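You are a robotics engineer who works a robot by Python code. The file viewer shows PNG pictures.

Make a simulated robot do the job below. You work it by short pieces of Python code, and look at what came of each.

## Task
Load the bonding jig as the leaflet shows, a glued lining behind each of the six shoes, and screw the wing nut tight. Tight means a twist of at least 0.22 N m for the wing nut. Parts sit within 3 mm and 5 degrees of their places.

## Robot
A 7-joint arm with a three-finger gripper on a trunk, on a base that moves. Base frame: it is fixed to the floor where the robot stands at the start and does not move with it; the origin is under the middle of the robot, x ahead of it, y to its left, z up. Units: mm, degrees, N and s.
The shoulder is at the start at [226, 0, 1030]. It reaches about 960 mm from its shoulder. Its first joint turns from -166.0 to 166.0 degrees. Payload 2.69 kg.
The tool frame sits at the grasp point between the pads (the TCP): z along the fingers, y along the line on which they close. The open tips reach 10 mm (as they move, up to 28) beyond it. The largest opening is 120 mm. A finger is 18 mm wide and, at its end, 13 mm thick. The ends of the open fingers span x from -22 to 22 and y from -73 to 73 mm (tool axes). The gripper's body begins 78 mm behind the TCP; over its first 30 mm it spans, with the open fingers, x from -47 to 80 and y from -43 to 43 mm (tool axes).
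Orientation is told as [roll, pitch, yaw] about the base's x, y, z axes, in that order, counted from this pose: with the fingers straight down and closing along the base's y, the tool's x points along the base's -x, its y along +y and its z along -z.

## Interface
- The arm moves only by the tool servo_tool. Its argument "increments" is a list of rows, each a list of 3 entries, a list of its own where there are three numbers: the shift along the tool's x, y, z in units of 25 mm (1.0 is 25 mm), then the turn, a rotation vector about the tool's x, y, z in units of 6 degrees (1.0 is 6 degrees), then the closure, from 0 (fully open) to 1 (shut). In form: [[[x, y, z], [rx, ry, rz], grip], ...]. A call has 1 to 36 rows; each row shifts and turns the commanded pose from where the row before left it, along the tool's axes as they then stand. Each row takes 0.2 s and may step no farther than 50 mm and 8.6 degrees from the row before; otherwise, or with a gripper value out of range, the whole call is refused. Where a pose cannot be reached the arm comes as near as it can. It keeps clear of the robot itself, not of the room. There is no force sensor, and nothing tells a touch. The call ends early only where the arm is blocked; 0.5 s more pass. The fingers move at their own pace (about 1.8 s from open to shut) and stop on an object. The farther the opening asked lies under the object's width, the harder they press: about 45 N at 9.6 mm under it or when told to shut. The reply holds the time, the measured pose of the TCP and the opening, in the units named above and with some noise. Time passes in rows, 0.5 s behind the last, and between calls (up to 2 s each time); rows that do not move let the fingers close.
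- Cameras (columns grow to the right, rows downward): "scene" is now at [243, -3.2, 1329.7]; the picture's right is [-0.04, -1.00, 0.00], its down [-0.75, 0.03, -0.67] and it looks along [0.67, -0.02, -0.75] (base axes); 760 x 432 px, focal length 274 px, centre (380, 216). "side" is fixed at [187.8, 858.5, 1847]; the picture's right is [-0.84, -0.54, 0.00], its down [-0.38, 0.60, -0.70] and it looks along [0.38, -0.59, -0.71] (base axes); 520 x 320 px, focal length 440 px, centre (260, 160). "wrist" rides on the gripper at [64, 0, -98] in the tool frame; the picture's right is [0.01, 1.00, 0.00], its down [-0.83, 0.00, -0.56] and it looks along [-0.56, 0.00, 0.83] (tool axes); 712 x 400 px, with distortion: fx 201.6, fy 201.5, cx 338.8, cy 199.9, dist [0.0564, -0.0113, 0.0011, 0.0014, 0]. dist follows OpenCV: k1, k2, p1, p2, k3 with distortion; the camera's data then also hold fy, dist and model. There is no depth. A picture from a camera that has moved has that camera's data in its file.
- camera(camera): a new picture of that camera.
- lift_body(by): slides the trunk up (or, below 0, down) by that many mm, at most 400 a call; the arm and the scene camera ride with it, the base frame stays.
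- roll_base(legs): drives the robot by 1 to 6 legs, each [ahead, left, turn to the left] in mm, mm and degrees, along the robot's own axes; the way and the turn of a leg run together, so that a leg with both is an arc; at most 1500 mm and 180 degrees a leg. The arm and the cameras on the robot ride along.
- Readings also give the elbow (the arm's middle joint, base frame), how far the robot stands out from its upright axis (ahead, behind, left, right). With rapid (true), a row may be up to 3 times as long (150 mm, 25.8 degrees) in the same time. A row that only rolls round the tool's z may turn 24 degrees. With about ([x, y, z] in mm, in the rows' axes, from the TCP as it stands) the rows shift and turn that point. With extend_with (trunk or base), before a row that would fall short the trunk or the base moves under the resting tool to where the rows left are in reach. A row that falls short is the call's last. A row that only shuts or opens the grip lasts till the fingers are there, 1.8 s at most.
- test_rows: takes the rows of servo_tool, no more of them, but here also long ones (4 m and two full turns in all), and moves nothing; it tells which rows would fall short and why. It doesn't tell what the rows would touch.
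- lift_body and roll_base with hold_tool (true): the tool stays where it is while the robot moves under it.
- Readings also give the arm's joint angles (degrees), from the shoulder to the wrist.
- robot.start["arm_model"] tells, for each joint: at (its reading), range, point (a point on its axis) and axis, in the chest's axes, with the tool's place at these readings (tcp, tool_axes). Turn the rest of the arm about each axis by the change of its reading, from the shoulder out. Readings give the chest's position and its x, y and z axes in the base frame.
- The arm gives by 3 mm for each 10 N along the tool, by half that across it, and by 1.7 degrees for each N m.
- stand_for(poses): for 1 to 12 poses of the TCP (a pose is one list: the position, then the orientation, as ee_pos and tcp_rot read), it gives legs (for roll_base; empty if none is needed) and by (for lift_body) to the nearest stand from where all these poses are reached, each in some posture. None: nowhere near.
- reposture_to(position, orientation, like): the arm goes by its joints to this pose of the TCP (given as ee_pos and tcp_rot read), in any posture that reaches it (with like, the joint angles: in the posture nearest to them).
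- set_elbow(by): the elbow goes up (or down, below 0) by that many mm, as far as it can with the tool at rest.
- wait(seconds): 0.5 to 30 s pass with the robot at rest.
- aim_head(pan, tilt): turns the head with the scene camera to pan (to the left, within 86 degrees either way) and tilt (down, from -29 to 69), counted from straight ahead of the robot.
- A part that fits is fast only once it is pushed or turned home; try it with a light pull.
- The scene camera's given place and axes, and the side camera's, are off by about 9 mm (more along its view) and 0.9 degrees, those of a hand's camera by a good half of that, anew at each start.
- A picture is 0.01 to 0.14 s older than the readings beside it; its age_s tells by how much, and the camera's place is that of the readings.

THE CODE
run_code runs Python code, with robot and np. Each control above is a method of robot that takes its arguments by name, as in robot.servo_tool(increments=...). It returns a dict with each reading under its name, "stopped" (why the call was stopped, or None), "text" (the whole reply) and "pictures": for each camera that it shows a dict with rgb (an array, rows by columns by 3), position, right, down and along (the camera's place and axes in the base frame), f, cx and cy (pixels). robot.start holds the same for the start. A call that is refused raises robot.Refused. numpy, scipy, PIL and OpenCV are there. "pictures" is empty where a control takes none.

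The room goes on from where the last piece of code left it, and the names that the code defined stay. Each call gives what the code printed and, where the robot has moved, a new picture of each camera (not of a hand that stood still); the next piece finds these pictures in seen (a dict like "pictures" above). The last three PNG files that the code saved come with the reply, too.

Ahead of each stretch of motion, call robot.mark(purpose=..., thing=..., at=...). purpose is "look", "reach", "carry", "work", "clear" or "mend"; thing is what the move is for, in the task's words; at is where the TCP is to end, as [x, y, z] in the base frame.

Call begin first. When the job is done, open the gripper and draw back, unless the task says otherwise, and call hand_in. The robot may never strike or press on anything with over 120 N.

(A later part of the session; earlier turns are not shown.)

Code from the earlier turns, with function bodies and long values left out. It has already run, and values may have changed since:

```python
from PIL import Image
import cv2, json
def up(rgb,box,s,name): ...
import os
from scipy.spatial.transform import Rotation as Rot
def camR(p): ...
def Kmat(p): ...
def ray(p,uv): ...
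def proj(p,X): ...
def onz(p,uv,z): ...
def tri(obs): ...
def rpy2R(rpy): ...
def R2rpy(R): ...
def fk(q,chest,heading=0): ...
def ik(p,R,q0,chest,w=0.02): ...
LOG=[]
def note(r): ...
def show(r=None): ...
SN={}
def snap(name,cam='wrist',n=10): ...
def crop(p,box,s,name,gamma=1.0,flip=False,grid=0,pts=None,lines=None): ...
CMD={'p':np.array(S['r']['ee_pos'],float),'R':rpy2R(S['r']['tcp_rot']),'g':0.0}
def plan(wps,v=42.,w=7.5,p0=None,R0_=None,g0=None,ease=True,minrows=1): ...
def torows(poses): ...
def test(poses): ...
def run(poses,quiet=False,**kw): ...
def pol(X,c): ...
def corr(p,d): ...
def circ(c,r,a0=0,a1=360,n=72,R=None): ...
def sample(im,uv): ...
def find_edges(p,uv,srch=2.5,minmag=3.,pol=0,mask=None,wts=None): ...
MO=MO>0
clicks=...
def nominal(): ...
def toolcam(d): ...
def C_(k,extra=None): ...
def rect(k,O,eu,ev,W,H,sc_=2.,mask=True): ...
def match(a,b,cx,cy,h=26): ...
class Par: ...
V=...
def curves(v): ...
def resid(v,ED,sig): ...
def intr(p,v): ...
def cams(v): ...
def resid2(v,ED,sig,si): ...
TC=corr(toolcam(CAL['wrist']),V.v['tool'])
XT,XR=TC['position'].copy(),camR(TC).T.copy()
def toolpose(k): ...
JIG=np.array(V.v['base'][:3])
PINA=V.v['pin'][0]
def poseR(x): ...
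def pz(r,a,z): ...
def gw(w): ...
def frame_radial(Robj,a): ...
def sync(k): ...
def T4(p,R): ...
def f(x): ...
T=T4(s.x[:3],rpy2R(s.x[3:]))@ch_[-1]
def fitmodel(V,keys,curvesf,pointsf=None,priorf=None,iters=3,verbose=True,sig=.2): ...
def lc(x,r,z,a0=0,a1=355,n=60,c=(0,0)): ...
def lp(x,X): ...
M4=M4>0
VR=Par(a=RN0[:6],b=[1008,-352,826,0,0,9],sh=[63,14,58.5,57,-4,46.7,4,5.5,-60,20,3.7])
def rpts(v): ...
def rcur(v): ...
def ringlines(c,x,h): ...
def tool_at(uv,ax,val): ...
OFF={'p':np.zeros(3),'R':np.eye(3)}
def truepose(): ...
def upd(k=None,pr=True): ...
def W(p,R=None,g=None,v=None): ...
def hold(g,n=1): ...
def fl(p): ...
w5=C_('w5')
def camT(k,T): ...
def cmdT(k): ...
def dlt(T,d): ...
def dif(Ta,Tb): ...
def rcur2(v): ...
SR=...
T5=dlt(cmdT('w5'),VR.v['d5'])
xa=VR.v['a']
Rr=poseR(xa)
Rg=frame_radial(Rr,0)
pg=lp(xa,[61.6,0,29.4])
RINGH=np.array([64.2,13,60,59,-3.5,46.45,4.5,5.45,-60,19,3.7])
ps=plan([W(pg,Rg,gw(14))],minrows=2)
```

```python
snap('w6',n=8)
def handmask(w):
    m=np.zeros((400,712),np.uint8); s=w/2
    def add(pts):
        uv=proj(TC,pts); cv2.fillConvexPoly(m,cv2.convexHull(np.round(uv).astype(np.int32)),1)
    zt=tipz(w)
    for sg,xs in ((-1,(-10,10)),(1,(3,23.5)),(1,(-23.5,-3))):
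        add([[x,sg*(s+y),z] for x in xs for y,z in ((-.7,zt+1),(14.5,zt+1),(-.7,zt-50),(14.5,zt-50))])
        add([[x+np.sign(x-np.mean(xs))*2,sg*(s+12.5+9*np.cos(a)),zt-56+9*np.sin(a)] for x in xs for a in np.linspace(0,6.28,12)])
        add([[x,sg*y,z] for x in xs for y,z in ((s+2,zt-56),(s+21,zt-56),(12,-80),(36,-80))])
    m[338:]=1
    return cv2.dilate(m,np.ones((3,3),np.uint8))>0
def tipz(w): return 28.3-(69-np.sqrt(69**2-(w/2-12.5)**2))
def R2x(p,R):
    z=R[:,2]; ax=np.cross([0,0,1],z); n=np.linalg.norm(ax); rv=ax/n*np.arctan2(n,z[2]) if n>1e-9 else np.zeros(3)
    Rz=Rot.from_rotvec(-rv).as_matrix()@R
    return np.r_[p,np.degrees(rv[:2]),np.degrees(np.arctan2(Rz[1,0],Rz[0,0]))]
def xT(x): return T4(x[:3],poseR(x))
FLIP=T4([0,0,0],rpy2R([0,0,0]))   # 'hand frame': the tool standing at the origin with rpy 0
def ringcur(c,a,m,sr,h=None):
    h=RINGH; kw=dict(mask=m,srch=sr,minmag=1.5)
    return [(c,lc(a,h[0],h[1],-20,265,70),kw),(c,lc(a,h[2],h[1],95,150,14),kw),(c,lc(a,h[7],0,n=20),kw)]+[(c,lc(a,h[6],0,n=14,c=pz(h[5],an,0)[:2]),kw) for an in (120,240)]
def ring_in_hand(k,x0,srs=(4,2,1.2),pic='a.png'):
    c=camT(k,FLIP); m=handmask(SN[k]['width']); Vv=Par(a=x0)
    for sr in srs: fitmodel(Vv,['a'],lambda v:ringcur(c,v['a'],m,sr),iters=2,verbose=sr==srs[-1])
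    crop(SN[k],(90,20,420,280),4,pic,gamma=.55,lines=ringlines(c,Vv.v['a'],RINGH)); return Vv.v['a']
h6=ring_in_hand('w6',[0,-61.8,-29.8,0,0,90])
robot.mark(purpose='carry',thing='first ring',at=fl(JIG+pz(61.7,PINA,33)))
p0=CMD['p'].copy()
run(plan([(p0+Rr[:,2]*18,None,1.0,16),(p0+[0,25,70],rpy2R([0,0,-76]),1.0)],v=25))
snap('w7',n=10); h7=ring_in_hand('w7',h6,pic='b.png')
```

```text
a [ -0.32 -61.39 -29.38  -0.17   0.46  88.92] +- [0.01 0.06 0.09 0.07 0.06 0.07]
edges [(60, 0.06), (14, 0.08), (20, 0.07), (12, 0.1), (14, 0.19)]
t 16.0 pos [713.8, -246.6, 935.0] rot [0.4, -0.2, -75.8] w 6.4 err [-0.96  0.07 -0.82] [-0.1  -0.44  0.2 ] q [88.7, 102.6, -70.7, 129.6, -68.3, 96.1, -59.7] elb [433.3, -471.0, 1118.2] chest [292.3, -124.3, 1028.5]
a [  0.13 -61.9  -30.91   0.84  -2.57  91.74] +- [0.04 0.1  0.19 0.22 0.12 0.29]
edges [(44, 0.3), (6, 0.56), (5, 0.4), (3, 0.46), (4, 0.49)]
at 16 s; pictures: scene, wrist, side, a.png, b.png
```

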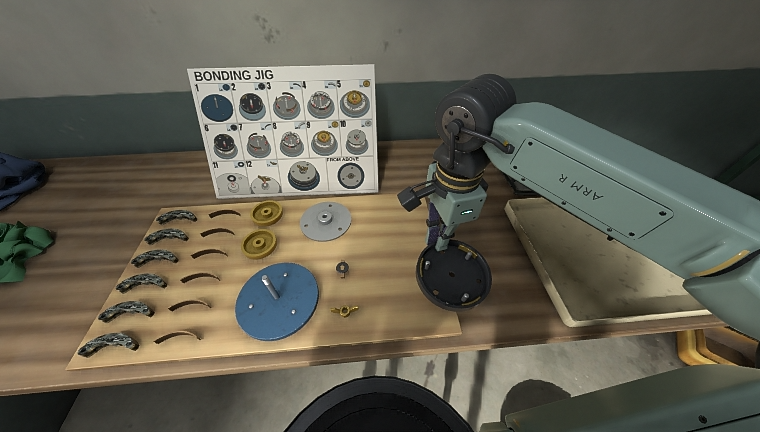

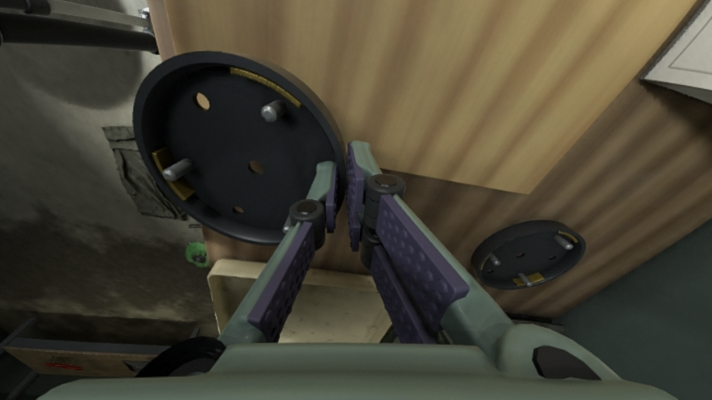

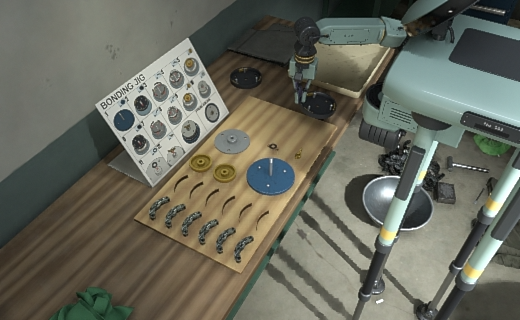

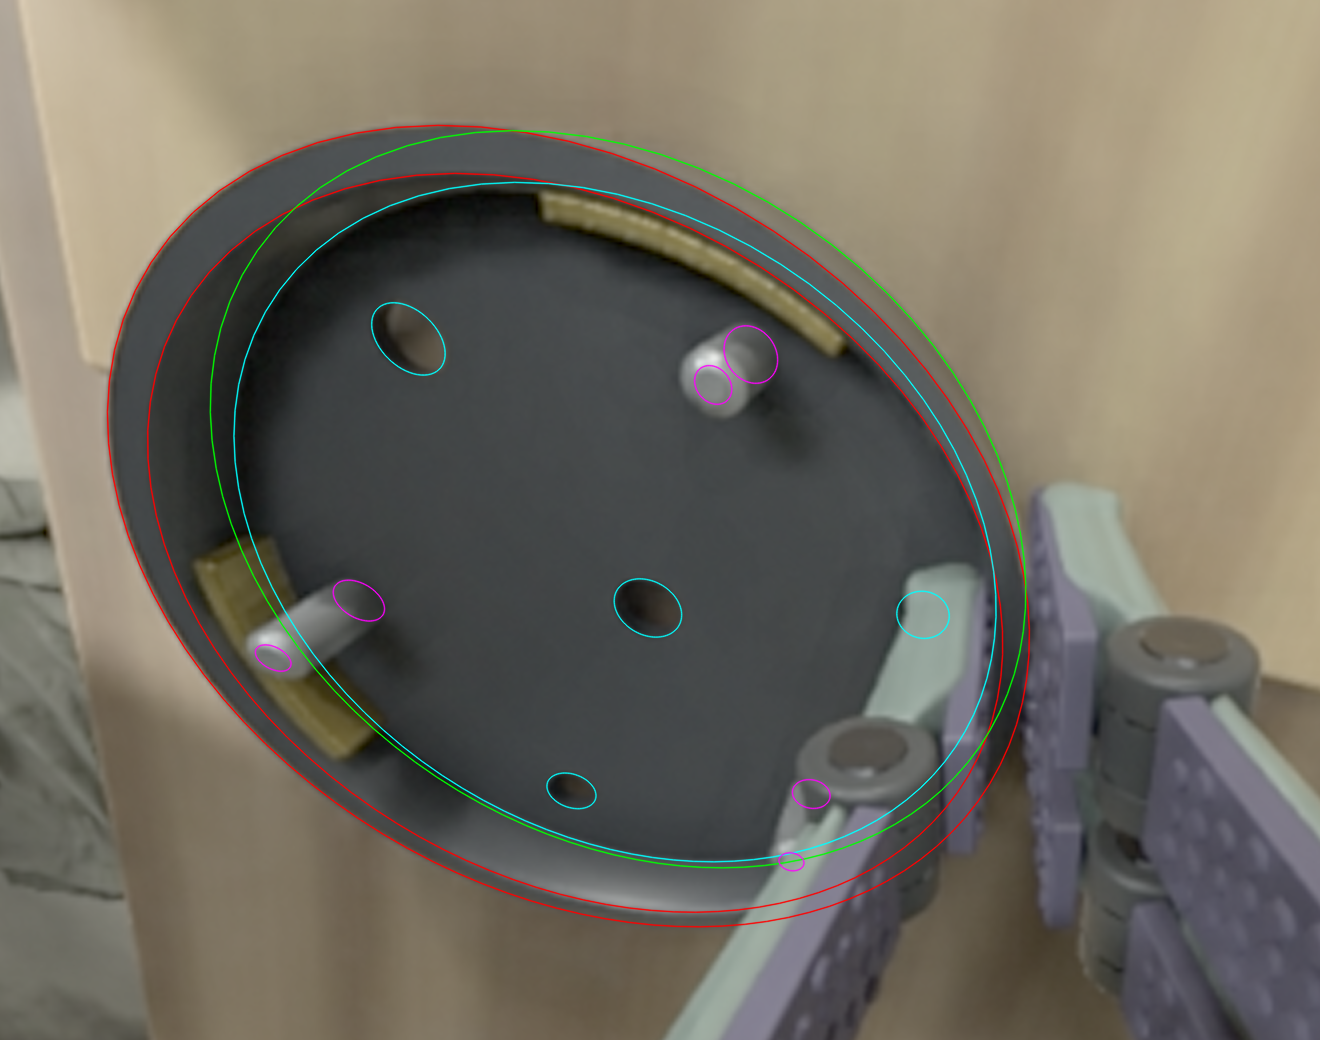

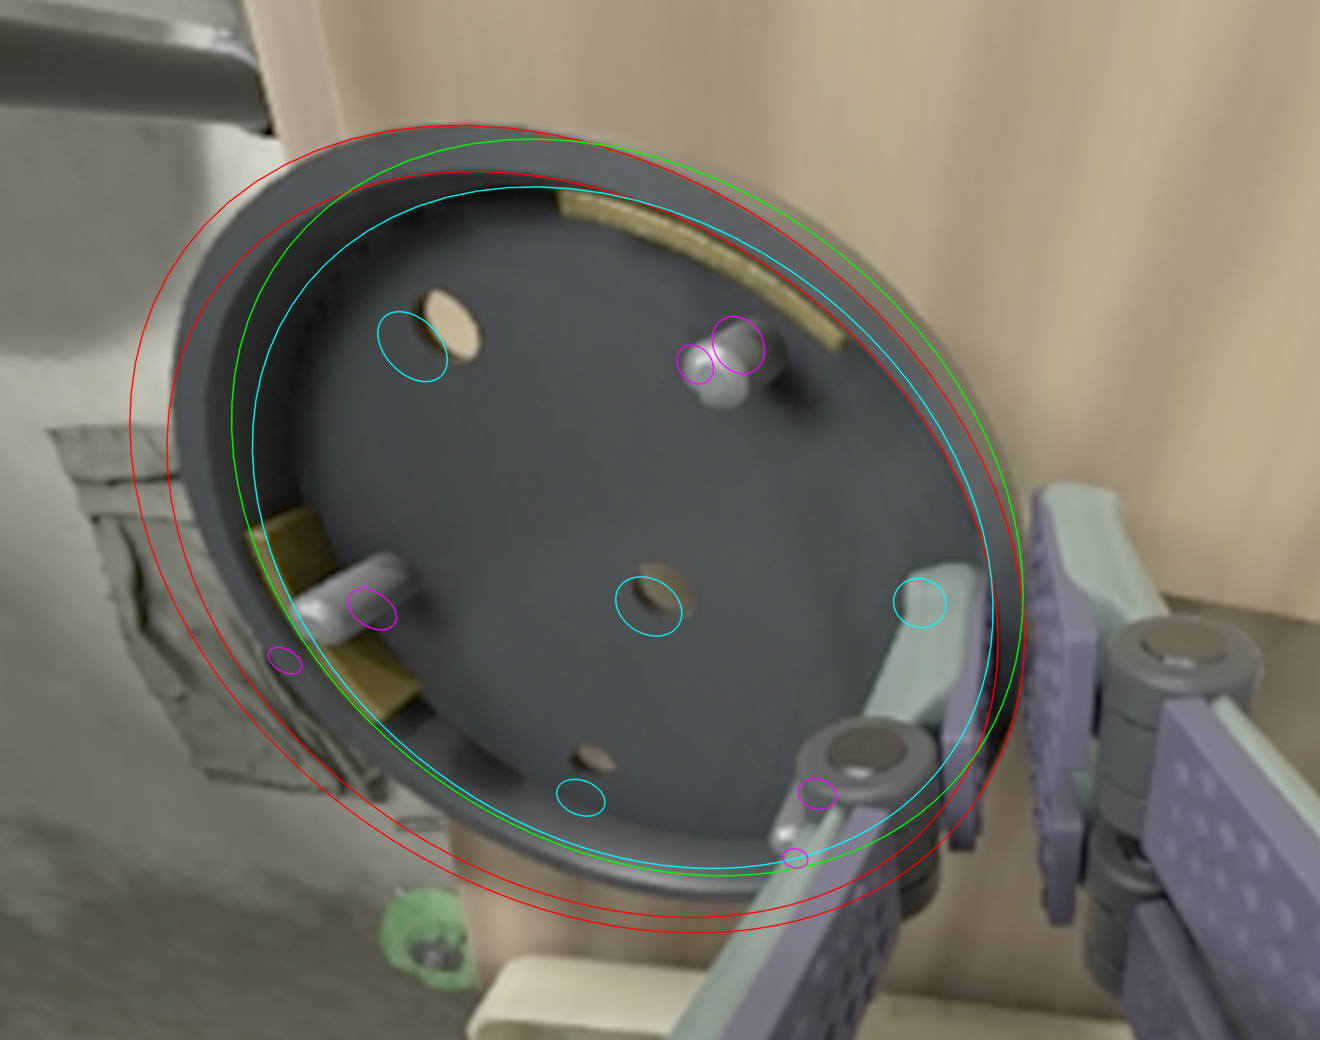

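```python
h7=ring_in_hand('w7',[0,-60.8,-35.5,5.5,0,89],pic='b.png')
```

```text
a [ -0.77 -60.57 -34.84   4.72   0.99  88.49] +- [0.02 0.06 0.09 0.07 0.06 0.08]
edges [(64, 0.07), (14, 0.05), (17, 0.1), (11, 0.07), (12, 0.39)]
at 16 s; pictures: b.png
```

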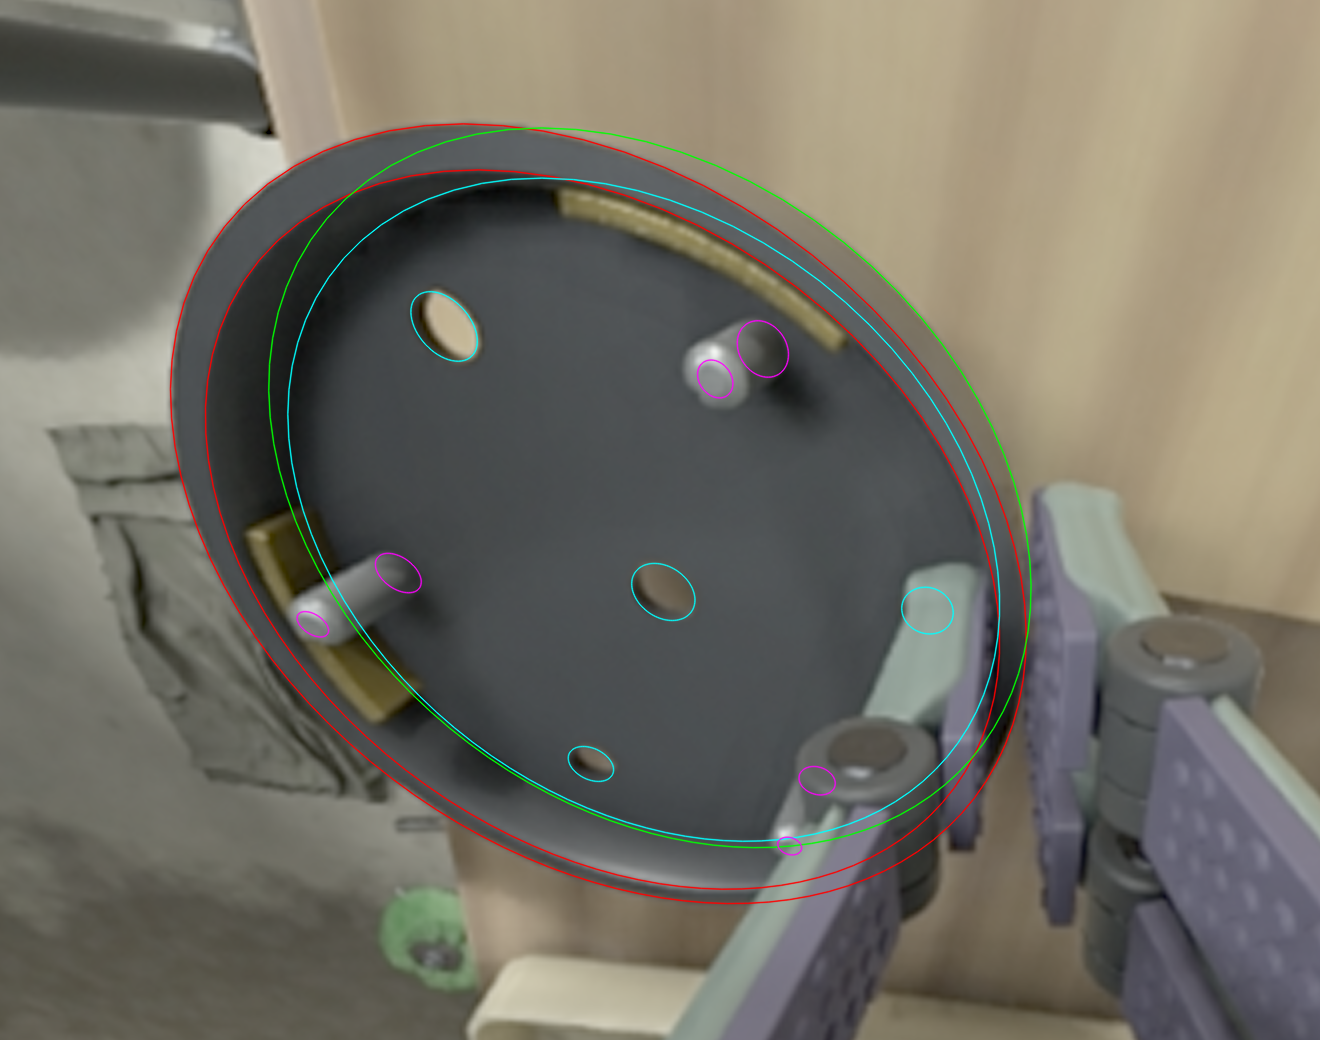

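```python
inv=np.linalg.inv
def toolfor(xobj,h): return xT(np.array(xobj,float))@inv(inv(FLIP)@xT(h))
def WT(T,g=None,v=None): return W(T[:3,3],T[:3,:3],g,v)
OFF['p']=np.array([-.8,0,-.3]); OFF['R']=np.eye(3)
Th=toolfor([JIG[0],JIG[1],936,0,0,PINA],h7); print(Th[:3,3],R2rpy(Th[:3,:3]))
poses=plan([W(Th[:3,3]+[0,-130,4],Rot.from_euler('z',9,degrees=True).as_matrix()@Th[:3,:3],1.0),WT(Th,1.0)],v=36); test(poses)
run(poses)
snap('w8',n=16);snap('s8','scene');snap('d8','side')
h8=ring_in_hand('w8',h7,pic='b.png')
crop(SN['w8'],(0,0,712,400),2,'a.png',gamma=.7,grid=20);
```

```text
[711.85  49.58 965.74] [ -4.72  -0.98 -97.76]
11 rows: every row is in reach
t 18.6 pos [710.1, 48.9, 964.3] rot [-4.9, -0.9, -97.9] w 6.4 err [-2.55 -0.68 -1.74] [ 0.11  0.17 -0.15] q [38.6, 111.3, -73.4, 120.5, -58.4, 93.3, 3.9] elb [672.8, -305.5, 1170.6] chest [292.2, -124.3, 1028.0]
a [ -1.32 -60.27 -35.92   5.56   0.99  87.91] +- [0.02 0.06 0.11 0.08 0.06 0.07]
edges [(61, 0.11), (14, 0.09), (18, 0.12), (13, 0.06), (14, 0.36)]
at 19 s; pictures: scene, wrist, side, b.png, a.png
```

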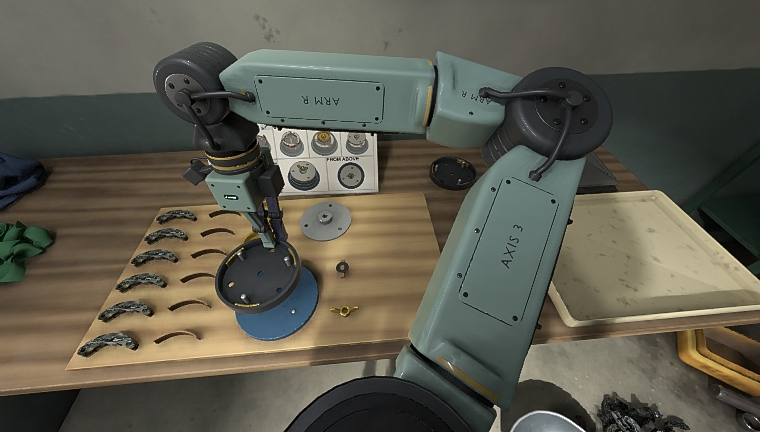

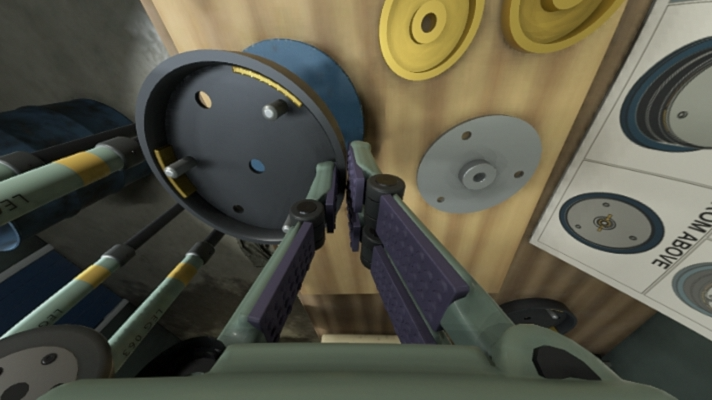

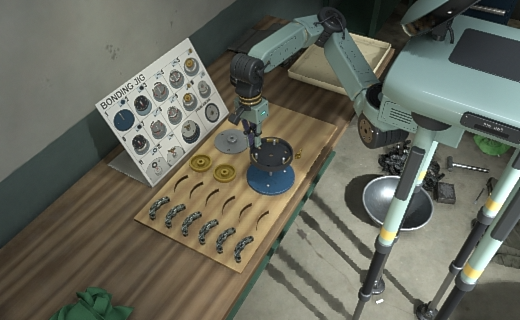

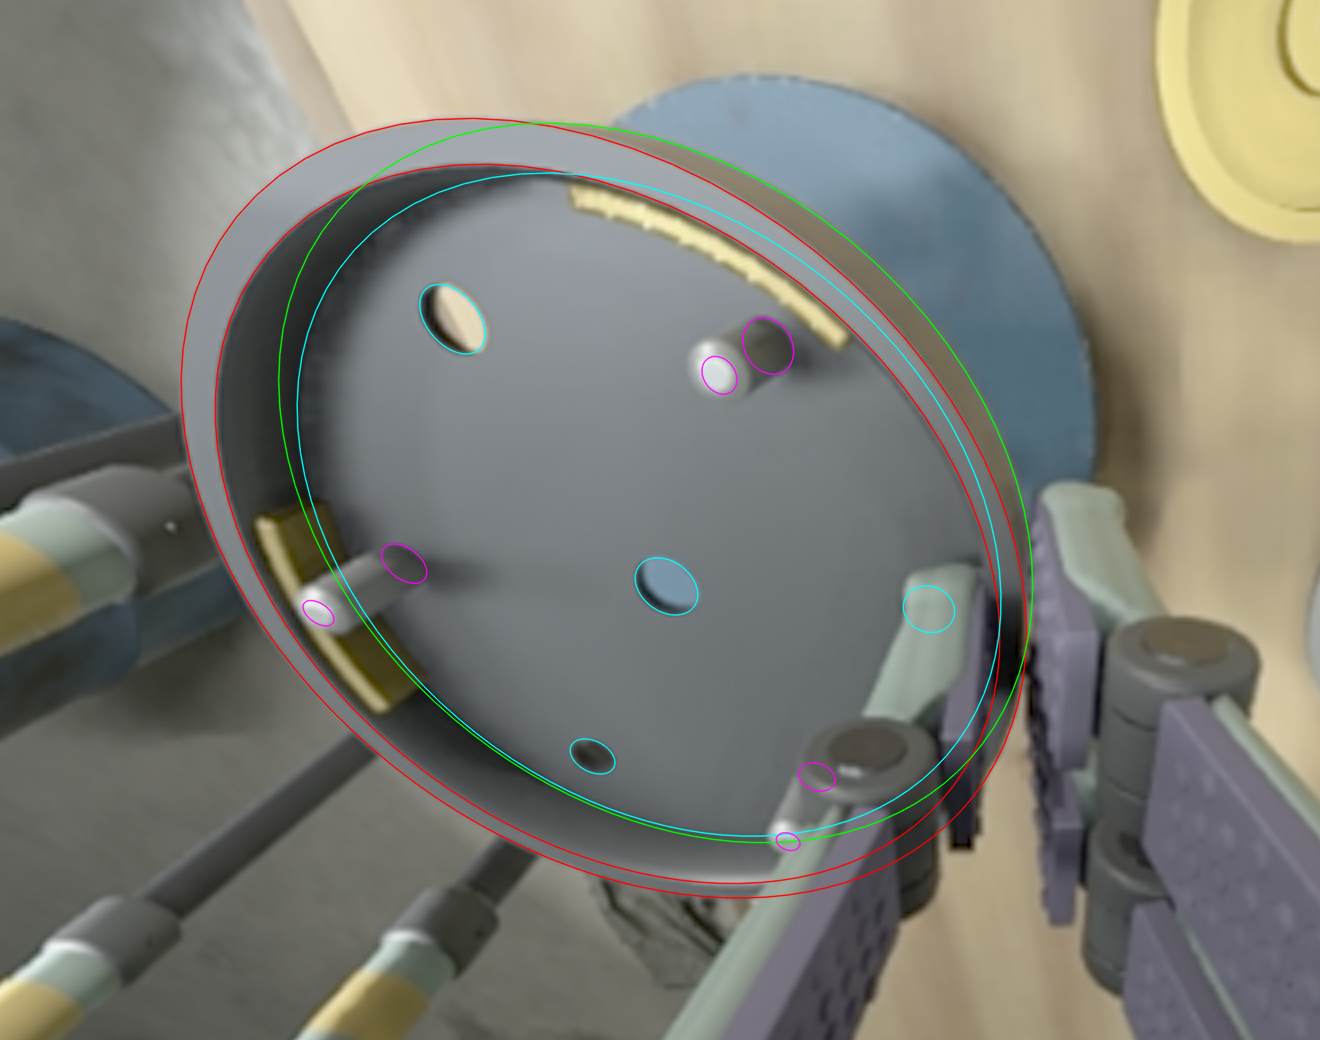

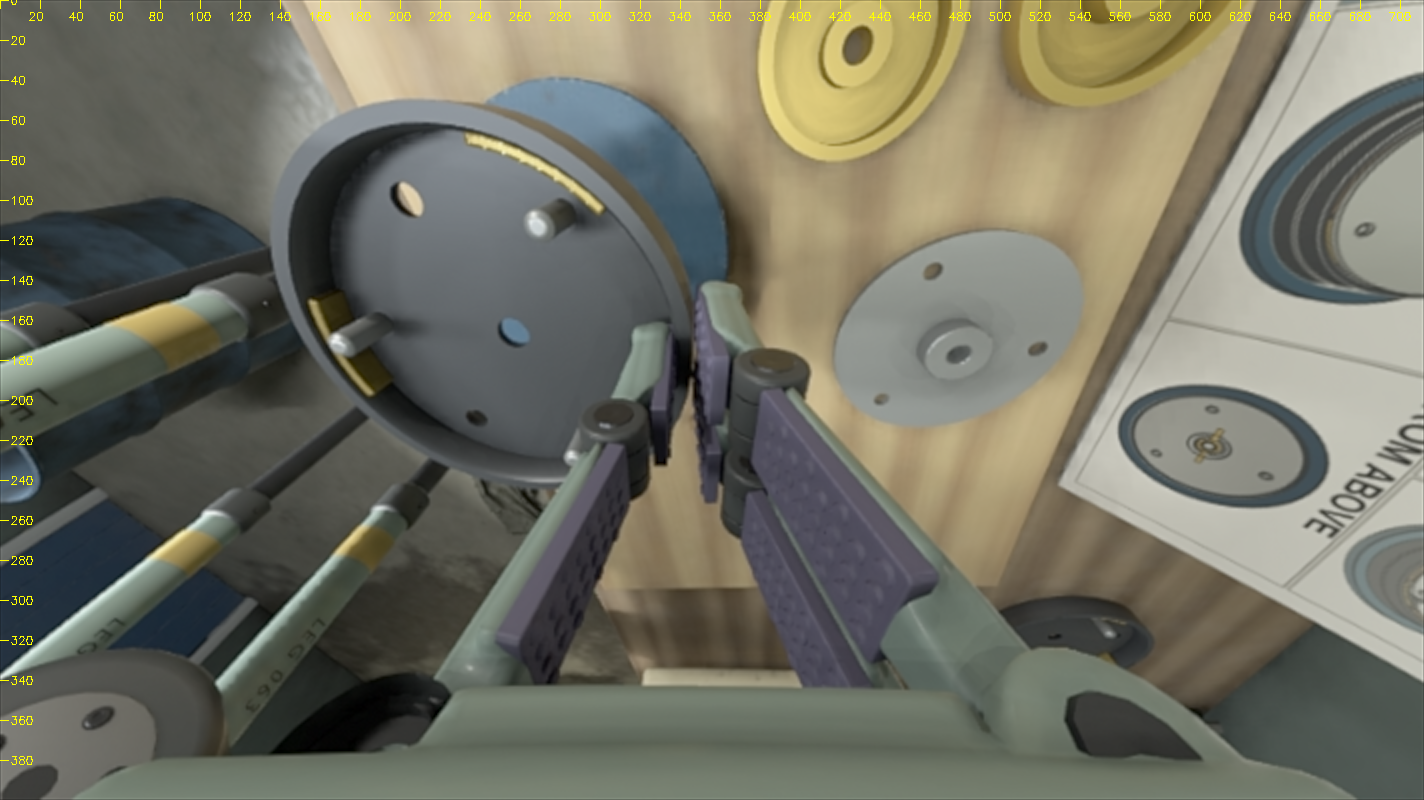

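```python
for e in LOG:
    if 'cmd' in e:
        Tf=T4(*fk(np.array(e['joint angles']),np.array(e['chest position']))[:2]); Te=T4(e['ee_pos'],rpy2R(e['tcp_rot'])); print('fk-ee',dif(Tf,Te),'fk-cmd',dif(Tf,T4(*e['cmd'][:2])))
def readT(k):
    p=SN[k]; Te=T4(p['tcp'],p['R']); Tc=T4(*toolpose(k))
    return dlt(Te,dif(Tc,Te)*.35)
VS=Par(base=V.v['base'],stud=V.v['stud'],pin=V.v['pin'],cN=V.v['cN'],cF=V.v['cF'],cone=V.v['cone'],lid=V.v['lid'],lidh=[-5,46.45,4.5,852,13,5.5],w1=np.zeros(6),w3=np.zeros(6),w8=np.zeros(6))
RT={k:readT(k) for k in ['w1','w3','w8']}
print(pol(onz(C_('w8'),[(466.3,135),(518.5,173.8),(440.5,199.2)],837.7),V.v['lid']))
M8=handmask(6.4); cv2.fillPoly(M8.view(np.uint8),[np.round(proj(camT('w8',FLIP),lc(h8,66,-3))).astype(np.int32)],1); cv2.fillPoly(M8.view(np.uint8),[np.round(proj(camT('w8',FLIP),lc(h8,66,13))).astype(np.int32)],1)
def scur(v):
    b=v['base']; l=v['lid']; lh=v['lidh']; out=[]; cm={k:camT(k,dlt(RT[k],v[k])) for k in RT}; mk={'w1':MO,'w3':MO,'w8':M8}
    def add(k,X,sr=None): out.append((cm[k],X,dict(mask=mk[k],srch=min(SR,sr or 9))))
    add('w3',circ(b[:3],b[3],-180,40,50)); add('w3',circ(b[:3],b[3],40,180,30)); add('w1',circ(b[:3],b[3],-80,80,40)); add('w8',circ(b[:3],b[3],-10,130,50))
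    add('w3',circ([b[0],b[1],v['stud'][0]],v['stud'][1],-170,-10,12))
    for c in ['cN','cF']:
        cc=[*v[c],v['cone'][0]]
        for j in (1,2,3,4): add('w3',circ(cc,v['cone'][j],0,355,[0,40,40,20,12][j]),1.8)
        add('w1',circ(cc,v['cone'][2],-70,70,14),1.2)
        add('w8',circ(cc,v['cone'][1],-90,30,24))
    for j in (3,4): add('w8',circ([*v['cN'],v['cone'][0]],v['cone'][j],0,355,16),2)
    add('w1',circ(l[:3],l[3],-80,80,30),1.8); add('w3',circ(l[:3],l[3],-150,150,30),1.8); add('w8',circ(l[:3],l[3],-150,60,50))
    for a in (0,120,240): add('w8',circ(l[:3]+pz(lh[1],lh[0]+a,0),lh[2],0,350,12),2)
    add('w8',circ([l[0],l[1],lh[3]],lh[5],0,350,12),2); add('w1',circ([l[0],l[1],lh[3]],lh[5],0,350,8),1.2)
    return out
def spts(v):
    b=v['base']; cm={k:camT(k,dlt(RT[k],v[k])) for k in RT}; o=[]
    for n,a in (('pB',0),('pA',120),('pC',240)):
        for k in ('w1','w3'): o.append((cm[k],np.r_[b[:2],0]+pz(v['pin'][1],v['pin'][0]+a,v['pin'][2]),clicks[n][k],.3))
    for k in ('w1','w3'): o.append((cm[k],[b[0],b[1],v['stud'][0]],clicks['stud'][k],.3))
    return o
def sprior(v): return np.concatenate([v[k]/np.array([.6]*3+[.1]*3) for k in RT]+[[(v['base'][3]-75.1)/.15,(v['pin'][1]-46.45)/.1,(v['lidh'][1]-46.45)/.1]])
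for SR in (3,1.5): fitmodel(VS,list(VS.v),scur,spts,sprior,iters=2,verbose=SR<2)
T8=dlt(RT['w8'],VS.v['w8']); xr=T8@inv(FLIP)@xT(h8); print('ring now',R2x(xr[:3,3],xr[:3,:3]),'T8-cmd',dif(T8,cmdT('w8')))
crop(SN['w8'],(200,0,640,240),3,'a.png',gamma=.8,lines=[(proj(c,X),(255,0,0)) for c,X,_ in scur(VS.v) if c['f32'] is SN['w8']['f32']]);
```

```text
fk-ee [-1.59 -1.62 -0.05  0.01  0.1  -0.07] fk-cmd [-0.49  0.98 -1.05 -0.16 -0.   -0.08]
fk-ee [ 0.3   0.7  -1.17  0.04 -0.08 -0.3 ] fk-cmd [-1.    0.4  -0.67 -0.06 -0.09 -0.2 ]
fk-ee [-0.02 -0.31  0.58  0.01 -0.02 -0.23] fk-cmd [ 2.05 -2.64 -2.63  0.22 -0.05  0.2 ]
fk-ee [-0.46 -1.35 -0.13  0.04 -0.08 -0.15] fk-cmd [-1.73 -2.75 -1.03  0.14  0.11 -0.29]
fk-ee [ 1.16 -2.24 -0.26 -0.04 -0.04 -0.04] fk-cmd [-1.5  -1.66 -0.38 -0.2  -0.11 -0.01]
fk-ee [-0.72 -0.84  0.58 -0.04  0.04 -0.26] fk-cmd [-1.68 -0.77 -0.25 -0.13 -0.4  -0.06]
fk-ee [ 0.57  0.28  1.32 -0.14  0.01 -0.05] fk-cmd [-1.99 -0.4  -0.43 -0.03  0.18 -0.19]
[[  45.75  108.54]
 [  48.13   -8.61]
 [  45.29 -127.07]]
base [649.28  57.52 846.11  74.71] +- [0. 0. 0. 0.]
stud [921.2    4.36] +- [0. 0.]
pin [ -9.31  46.51 846.43] +- [-0.  0.  0.]
cN [776.74 123.56] +- [0. 0.]
cF [866.92 127.83] +- [0. 0.]
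cone [847.51  36.48  30.99  12.04   5.45] +- [0. 0. 0. 0. 0.]
lid [843.52 -13.82 836.84  60.16] +- [ 0. -0.  0.  0.]
lidh [     -9.28      46.43       4.34     849.16 3598700.18       5.54] +- [-0.  0.  0.  0.  0.  0.]
w1 [-0.04  0.67  0.35  0.06  0.1   0.05] +- [-0.  0.  0.  0.  0.  0.]
w3 [-0.12 -0.59 -0.78 -0.01 -0.08  0.06] +- [-0. -0. -0. -0. -0.  0.]
w8 [ 0.16 -0.02  0.15 -0.16  0.1  -0.15] +- [ 0. -0.  0. -0.  0. -0.]
edges [(50, 0.14), (26, 0.15), (40, 0.06), (41, 0.32), (12, 0.05), (33, 0.12), (37, 0.07), (20, 0.07), (12, 0.08), (14, 0.08), (19, 0.04), (39, 0.07), (40, 0.05), (20, 0.05), (12, 0.06), (13, 0.07), (13, 0.12), (14, 0.08), (16, 0.06), (29, 0.09), (9, 0.13), (43, 0.06), (12, 0.03), (12, 0.08), (12, 0.04), (12, 0.08), (8, 0.25)]
pts [[-0.4, -0.1], [0.1, 0.0], [-0.3, -0.1], [0.5, 0.6], [-0.1, -0.0], [0.7, 0.1], [-0.5, 0.3], [-0.4, -0.0]]
ring now [648.21  58.6  934.19  -0.27  -0.55 -10.16] T8-cmd [-2.   -0.49 -1.28 -0.16  0.28 -0.28]
at 19 s; pictures: a.png
```

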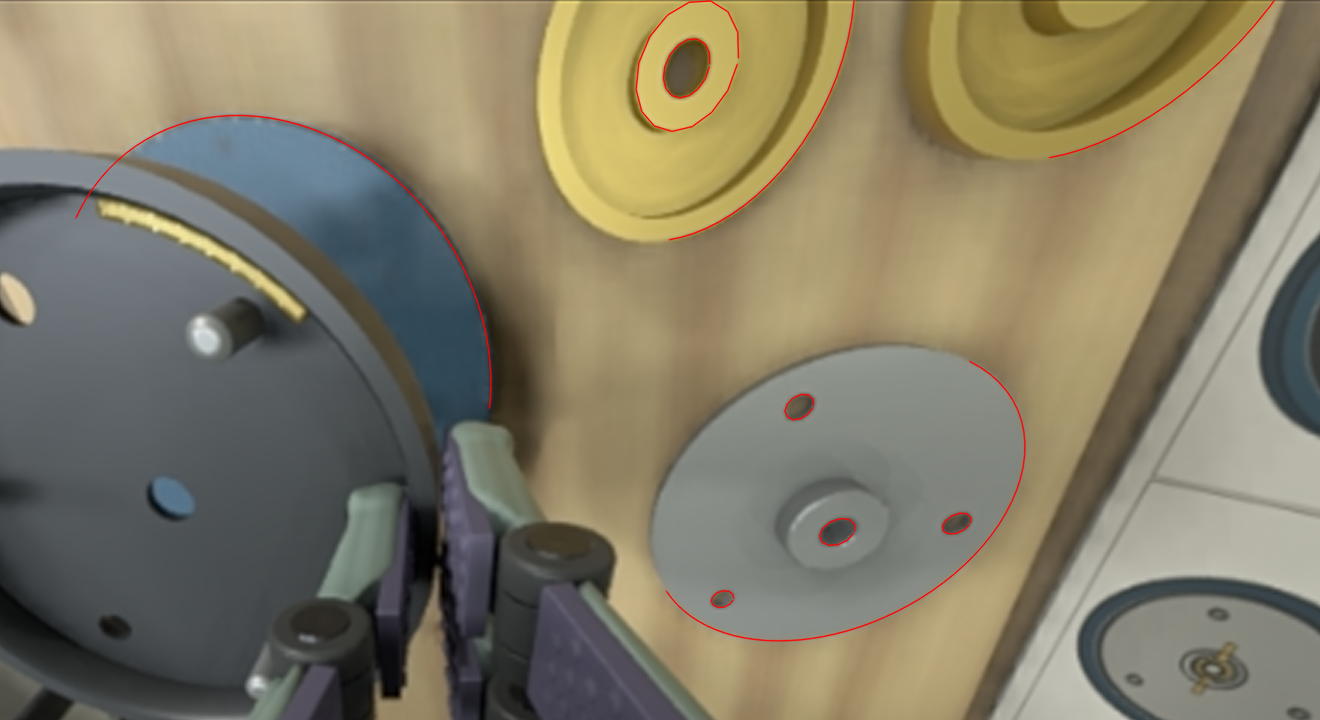

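```python
VS.v['lidh'][4]=13
JIG=VS.v['base'][:3].copy(); STUDZ=VS.v['stud'][0]; PINA=VS.v['pin'][0]
def setoff(Ttrue):
    OFF['p']=Ttrue[:3,3]-CMD['p']; OFF['R']=Ttrue[:3,:3]@CMD['R'].T
def boardcur(c,m,sr,cones=('cN','cF'),lid=True,base=None):
    v=VS.v; l=v['lid']; lh=v['lidh']; out=[]; kw=dict(mask=m,srch=sr); cp=c['position']
    def far(cc): return np.degrees(np.arctan2(cc[1]-cp[1],cc[0]-cp[0]))
    for cn in cones:
        cc=[*v[cn],v['cone'][0]]; a=far(cc); out.append((c,circ(cc,v['cone'][1],a-85,a+85,30),kw)); out.append((c,circ(cc,v['cone'][2],a-60,a+60,20),dict(mask=m,srch=min(sr,2))))
        out.append((c,circ(cc,v['cone'][4],0,350,14),dict(mask=m,srch=min(sr,2.5))))
    if lid:
        a=far(l); out.append((c,circ(l[:3],l[3],a-95,a+95,50),kw))
        for a in (0,120,240): out.append((c,circ(l[:3]+pz(lh[1],lh[0]+a,0),lh[2],0,350,10),dict(mask=m,srch=min(sr,2.5))))
    if base is not None: out.append((c,circ(v['base'][:3],base[2],base[0],base[1],40),kw))
    return out
def locate(k,curf,T0=None,srs=(3,1.5),sp=.7,sa=.12,verbose=True):
    T0=readT(k) if T0 is None else T0; Vv=Par(d=np.zeros(6))
    for sr in srs: fitmodel(Vv,['d'],lambda v:curf(camT(k,dlt(T0,v['d'])),sr),None,lambda v:v['d']/np.array([sp]*3+[sa]*3),iters=2,verbose=verbose and sr==srs[-1])
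    T=dlt(T0,Vv.v['d']); SN[k]['T']=T; return T
def heldmask(k,h,r=66,zs=(-3,13)):
    m=handmask(SN[k]['width']).astype(np.uint8)
    for z in zs: cv2.fillPoly(m,[np.round(proj(camT(k,FLIP),lc(h,r,z))).astype(np.int32)],1)
    return m>0
def objx(T,h): X=T@inv(FLIP)@xT(h); return R2x(X[:3,3],X[:3,:3])
setoff(T8)
run(plan([WT(toolfor([JIG[0],JIG[1],926.3,0,0,PINA],h8),1.0)],v=6))
snap('w9',n=12); h9=ring_in_hand('w9',h8,pic='b.png'); m=heldmask('w9',h9)
T9=locate('w9',lambda c,sr:boardcur(c,m,sr,base=(-10,130,75))); x9=objx(T9,h9); print('ring',x9,'err',x9[:2]-JIG[:2],'T-cmd',dif(T9,cmdT('w9')))
c=camT('w9',T9); u=proj(c,x9[:3])[0].astype(int)
L=[(proj(c,lc(x9,5.45,0,0,360)),(0,255,255)),(proj(c,lc(x9,5.45,-3,0,360)),(0,255,0)),(proj(c,circ([*JIG[:2],STUDZ],4.35)),(255,0,0))]
a=crop(SN['w9'],(u[0]-18,u[1]-18,u[0]+18,u[1]+18),18,'a.png',gamma=.7,lines=L); b=crop(SN['w9'],(u[0]-18,u[1]-18,u[0]+18,u[1]+18),18,'a.png',gamma=.7); Image.fromarray(np.hstack([a,b])).save('a.png')
```

```text
t 19.4 pos [714.5, 48.3, 957.1] rot [-5.5, -0.6, -97.2] w 6.4 err [ 0.35 -1.   -0.4 ] [ 0.22  0.17 -0.31] q [38.7, 110.1, -74.4, 120.6, -59.4, 92.8, 2.6] elb [673.2, -308.1, 1160.6] chest [292.2, -124.3, 1028.0]
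a [ -1.35 -60.32 -36.01   5.57   0.94  87.91] +- [0.02 0.06 0.1  0.08 0.07 0.07]
edges [(61, 0.12), (14, 0.12), (19, 0.15), (13, 0.06), (13, 0.44)]
d [-1.13 -0.7   0.11 -0.02  0.17 -0.07] +- [0.11 0.1  0.23 0.04 0.06 0.02]
edges [(13, 0.04), (9, 0.04), (14, 0.08), (10, 0.12), (5, 0.04), (0, None), (41, 0.07), (10, 0.14), (10, 0.03), (10, 0.12), (33, 0.53)]
ring [650.72  56.68 926.57   0.25   0.06  -9.32] err [ 1.44 -0.85] T-cmd [-0.46 -1.55 -1.04  0.15  0.35 -0.3 ]
at 19 s; pictures: scene, wrist, side, b.png, a.png
```

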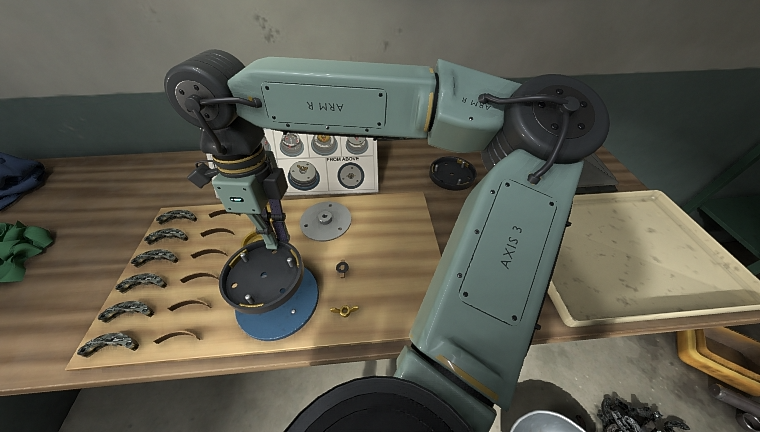

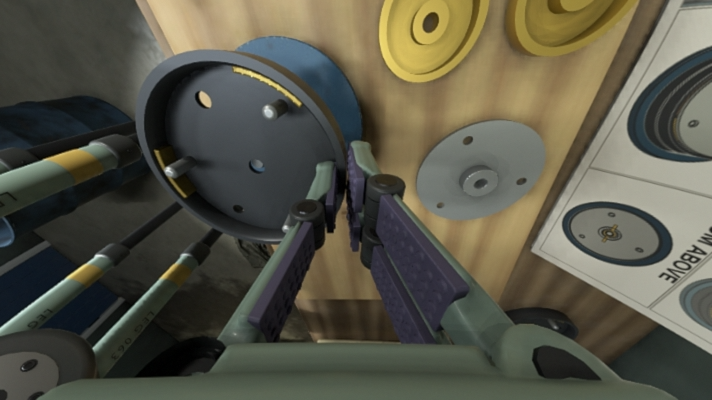

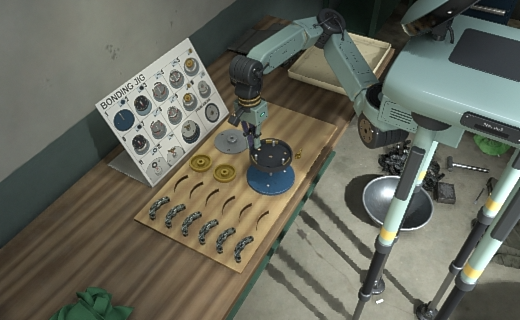

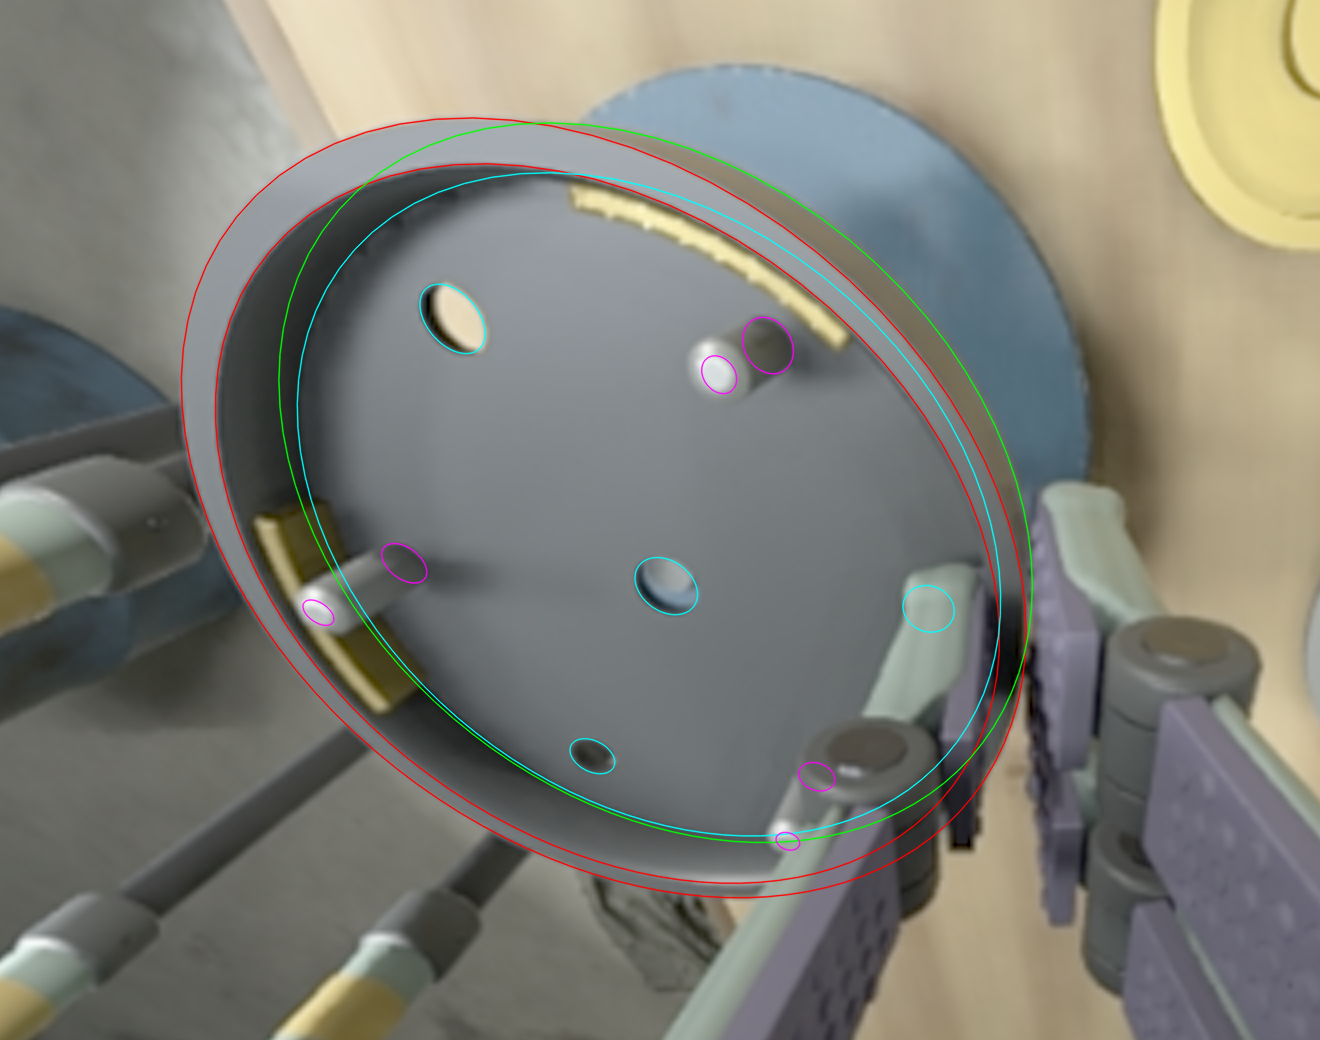

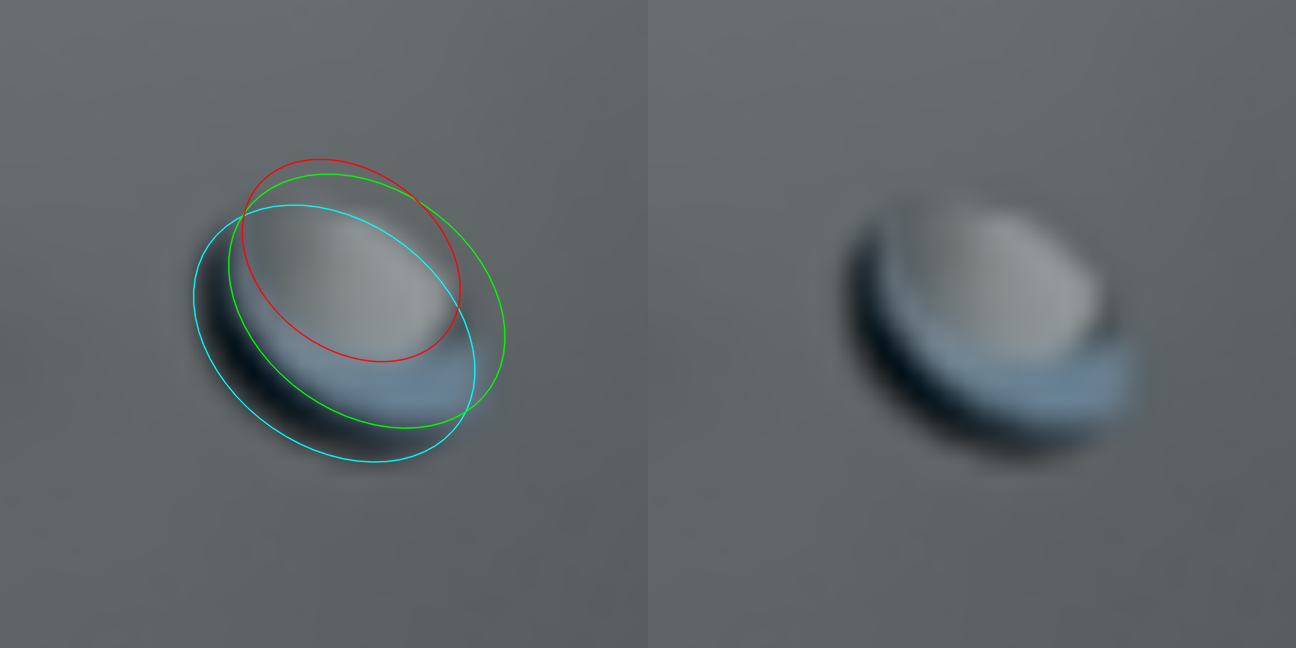

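```python
r=note(robot.wait(seconds=0.6)); show()
snap('w10',n=8); h10=ring_in_hand('w10',h9,pic='b.png'); 
T10=locate('w10',lambda c,sr:boardcur(c,m,sr,base=(-10,130,75))); x=objx(T10,h10); print('ring',x,'err',x[:2]-JIG[:2],'T-cmd',dif(T10,cmdT('w10')))
os.remove('b.png')
```

```text
{'stopped': None, 'time_s': 20.0, 'ee_pos': [714.3, 48.5, 957.1], 'tcp_rot': [-5.5, -0.6, -97.2], 'width': 6.4, 'joint angles': [38.7, 110.1, -74.4, 120.6, -59.4, 92.8, 2.7], 'elbow': [673.2, -308.1, 1160.6], 'chest position': [292.2, -124.3, 1028.0]}
a [ -1.3  -60.31 -35.99   5.52   0.99  87.87] +- [0.02 0.06 0.11 0.08 0.07 0.07]
edges [(60, 0.13), (14, 0.12), (17, 0.14), (13, 0.04), (13, 0.41)]
d [-1.16 -0.68 -0.84 -0.05  0.16 -0.07] +- [0.12 0.1  0.27 0.04 0.07 0.02]
edges [(13, 0.05), (9, 0.08), (14, 0.1), (10, 0.14), (5, 0.1), (0, None), (40, 0.08), (10, 0.08), (10, 0.05), (10, 0.05), (32, 0.67)]
ring [650.53  56.85 925.66   0.28   0.09  -9.36] err [ 1.25 -0.68] T-cmd [-0.68 -1.33 -1.95  0.12  0.33 -0.3 ]
at 20 s; pictures: scene, wrist, side
```

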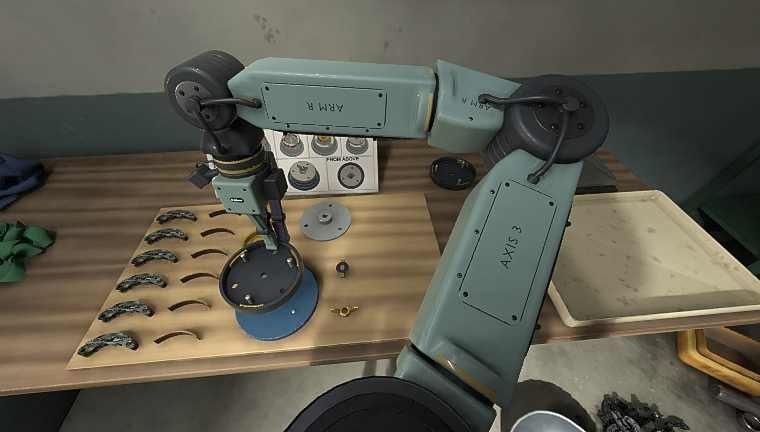

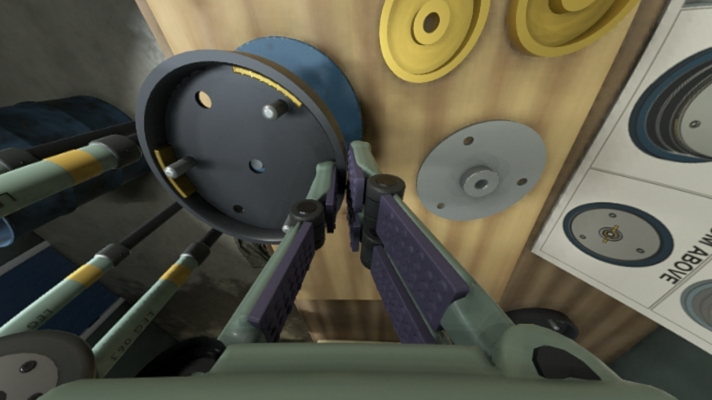

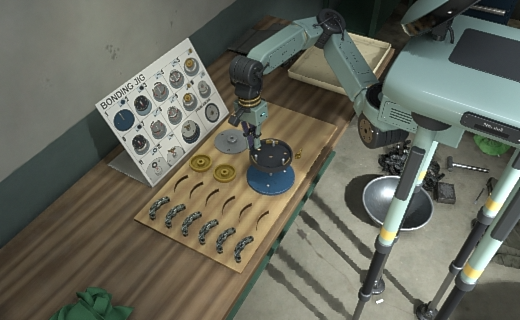

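```python
def mv(wps,settle=2,**kw):
    q=kw.pop('quiet',False); ps=plan(wps,**kw); return run(ps+[ps[-1]]*settle,quiet=q)
def holeview(k,T,x,name='a.png',rr=5.45,zb=-3):
    c=camT(k,T); u=proj(c,x[:3])[0].astype(int)
    L=[(proj(c,lc(x,rr,0,0,360)),(0,255,255)),(proj(c,lc(x,rr,zb,0,360)),(0,255,0)),(proj(c,circ([*JIG[:2],STUDZ],4.35)),(255,0,0))]
    a=crop(SN[k],(u[0]-18,u[1]-18,u[0]+18,u[1]+18),14,name,gamma=.7,lines=L); b=crop(SN[k],(u[0]-18,u[1]-18,u[0]+18,u[1]+18),14,name,gamma=.7); Image.fromarray(np.hstack([a,b])).save(name)
mv([(CMD['p']+[-1.0,.55,0],)],minrows=2)
snap('w11',n=8); h11=ring_in_hand('w11',h10,pic='b.png'); os.remove('b.png')
T11=locate('w11',lambda c,sr:boardcur(c,m,sr,base=(-10,130,75))); x=objx(T11,h11); print('ring',x,'err',x[:2]-JIG[:2],'T-cmd',dif(T11,cmdT('w11')))
holeview('w11',T11,x)
```

```text
t 20.9 pos [712.9, 49.6, 956.0] rot [-5.5, -0.6, -97.2] w 6.4 err [-0.25 -0.25 -1.5 ] [ 0.22  0.17 -0.31] q [38.7, 110.2, -74.3, 120.7, -59.3, 92.8, 2.7] elb [672.6, -304.5, 1158.6] chest [292.2, -124.3, 1028.0]
a [ -1.32 -60.32 -35.99   5.56   0.96  87.88] +- [0.02 0.06 0.1  0.08 0.07 0.07]
edges [(61, 0.13), (14, 0.12), (17, 0.13), (13, 0.03), (14, 0.43)]
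d [-0.25 -1.08 -0.46 -0.08  0.07 -0.06] +- [0.11 0.11 0.26 0.05 0.06 0.02]
edges [(14, 0.08), (9, 0.09), (14, 0.06), (10, 0.12), (5, 0.08), (0, None), (41, 0.07), (10, 0.09), (10, 0.07), (10, 0.13), (32, 0.51)]
ring [649.68  56.99 926.04   0.21   0.    -9.36] err [ 0.4  -0.54] T-cmd [-0.55 -1.75 -1.51  0.08  0.28 -0.31]
at 21 s; pictures: scene, wrist, side, a.png
```

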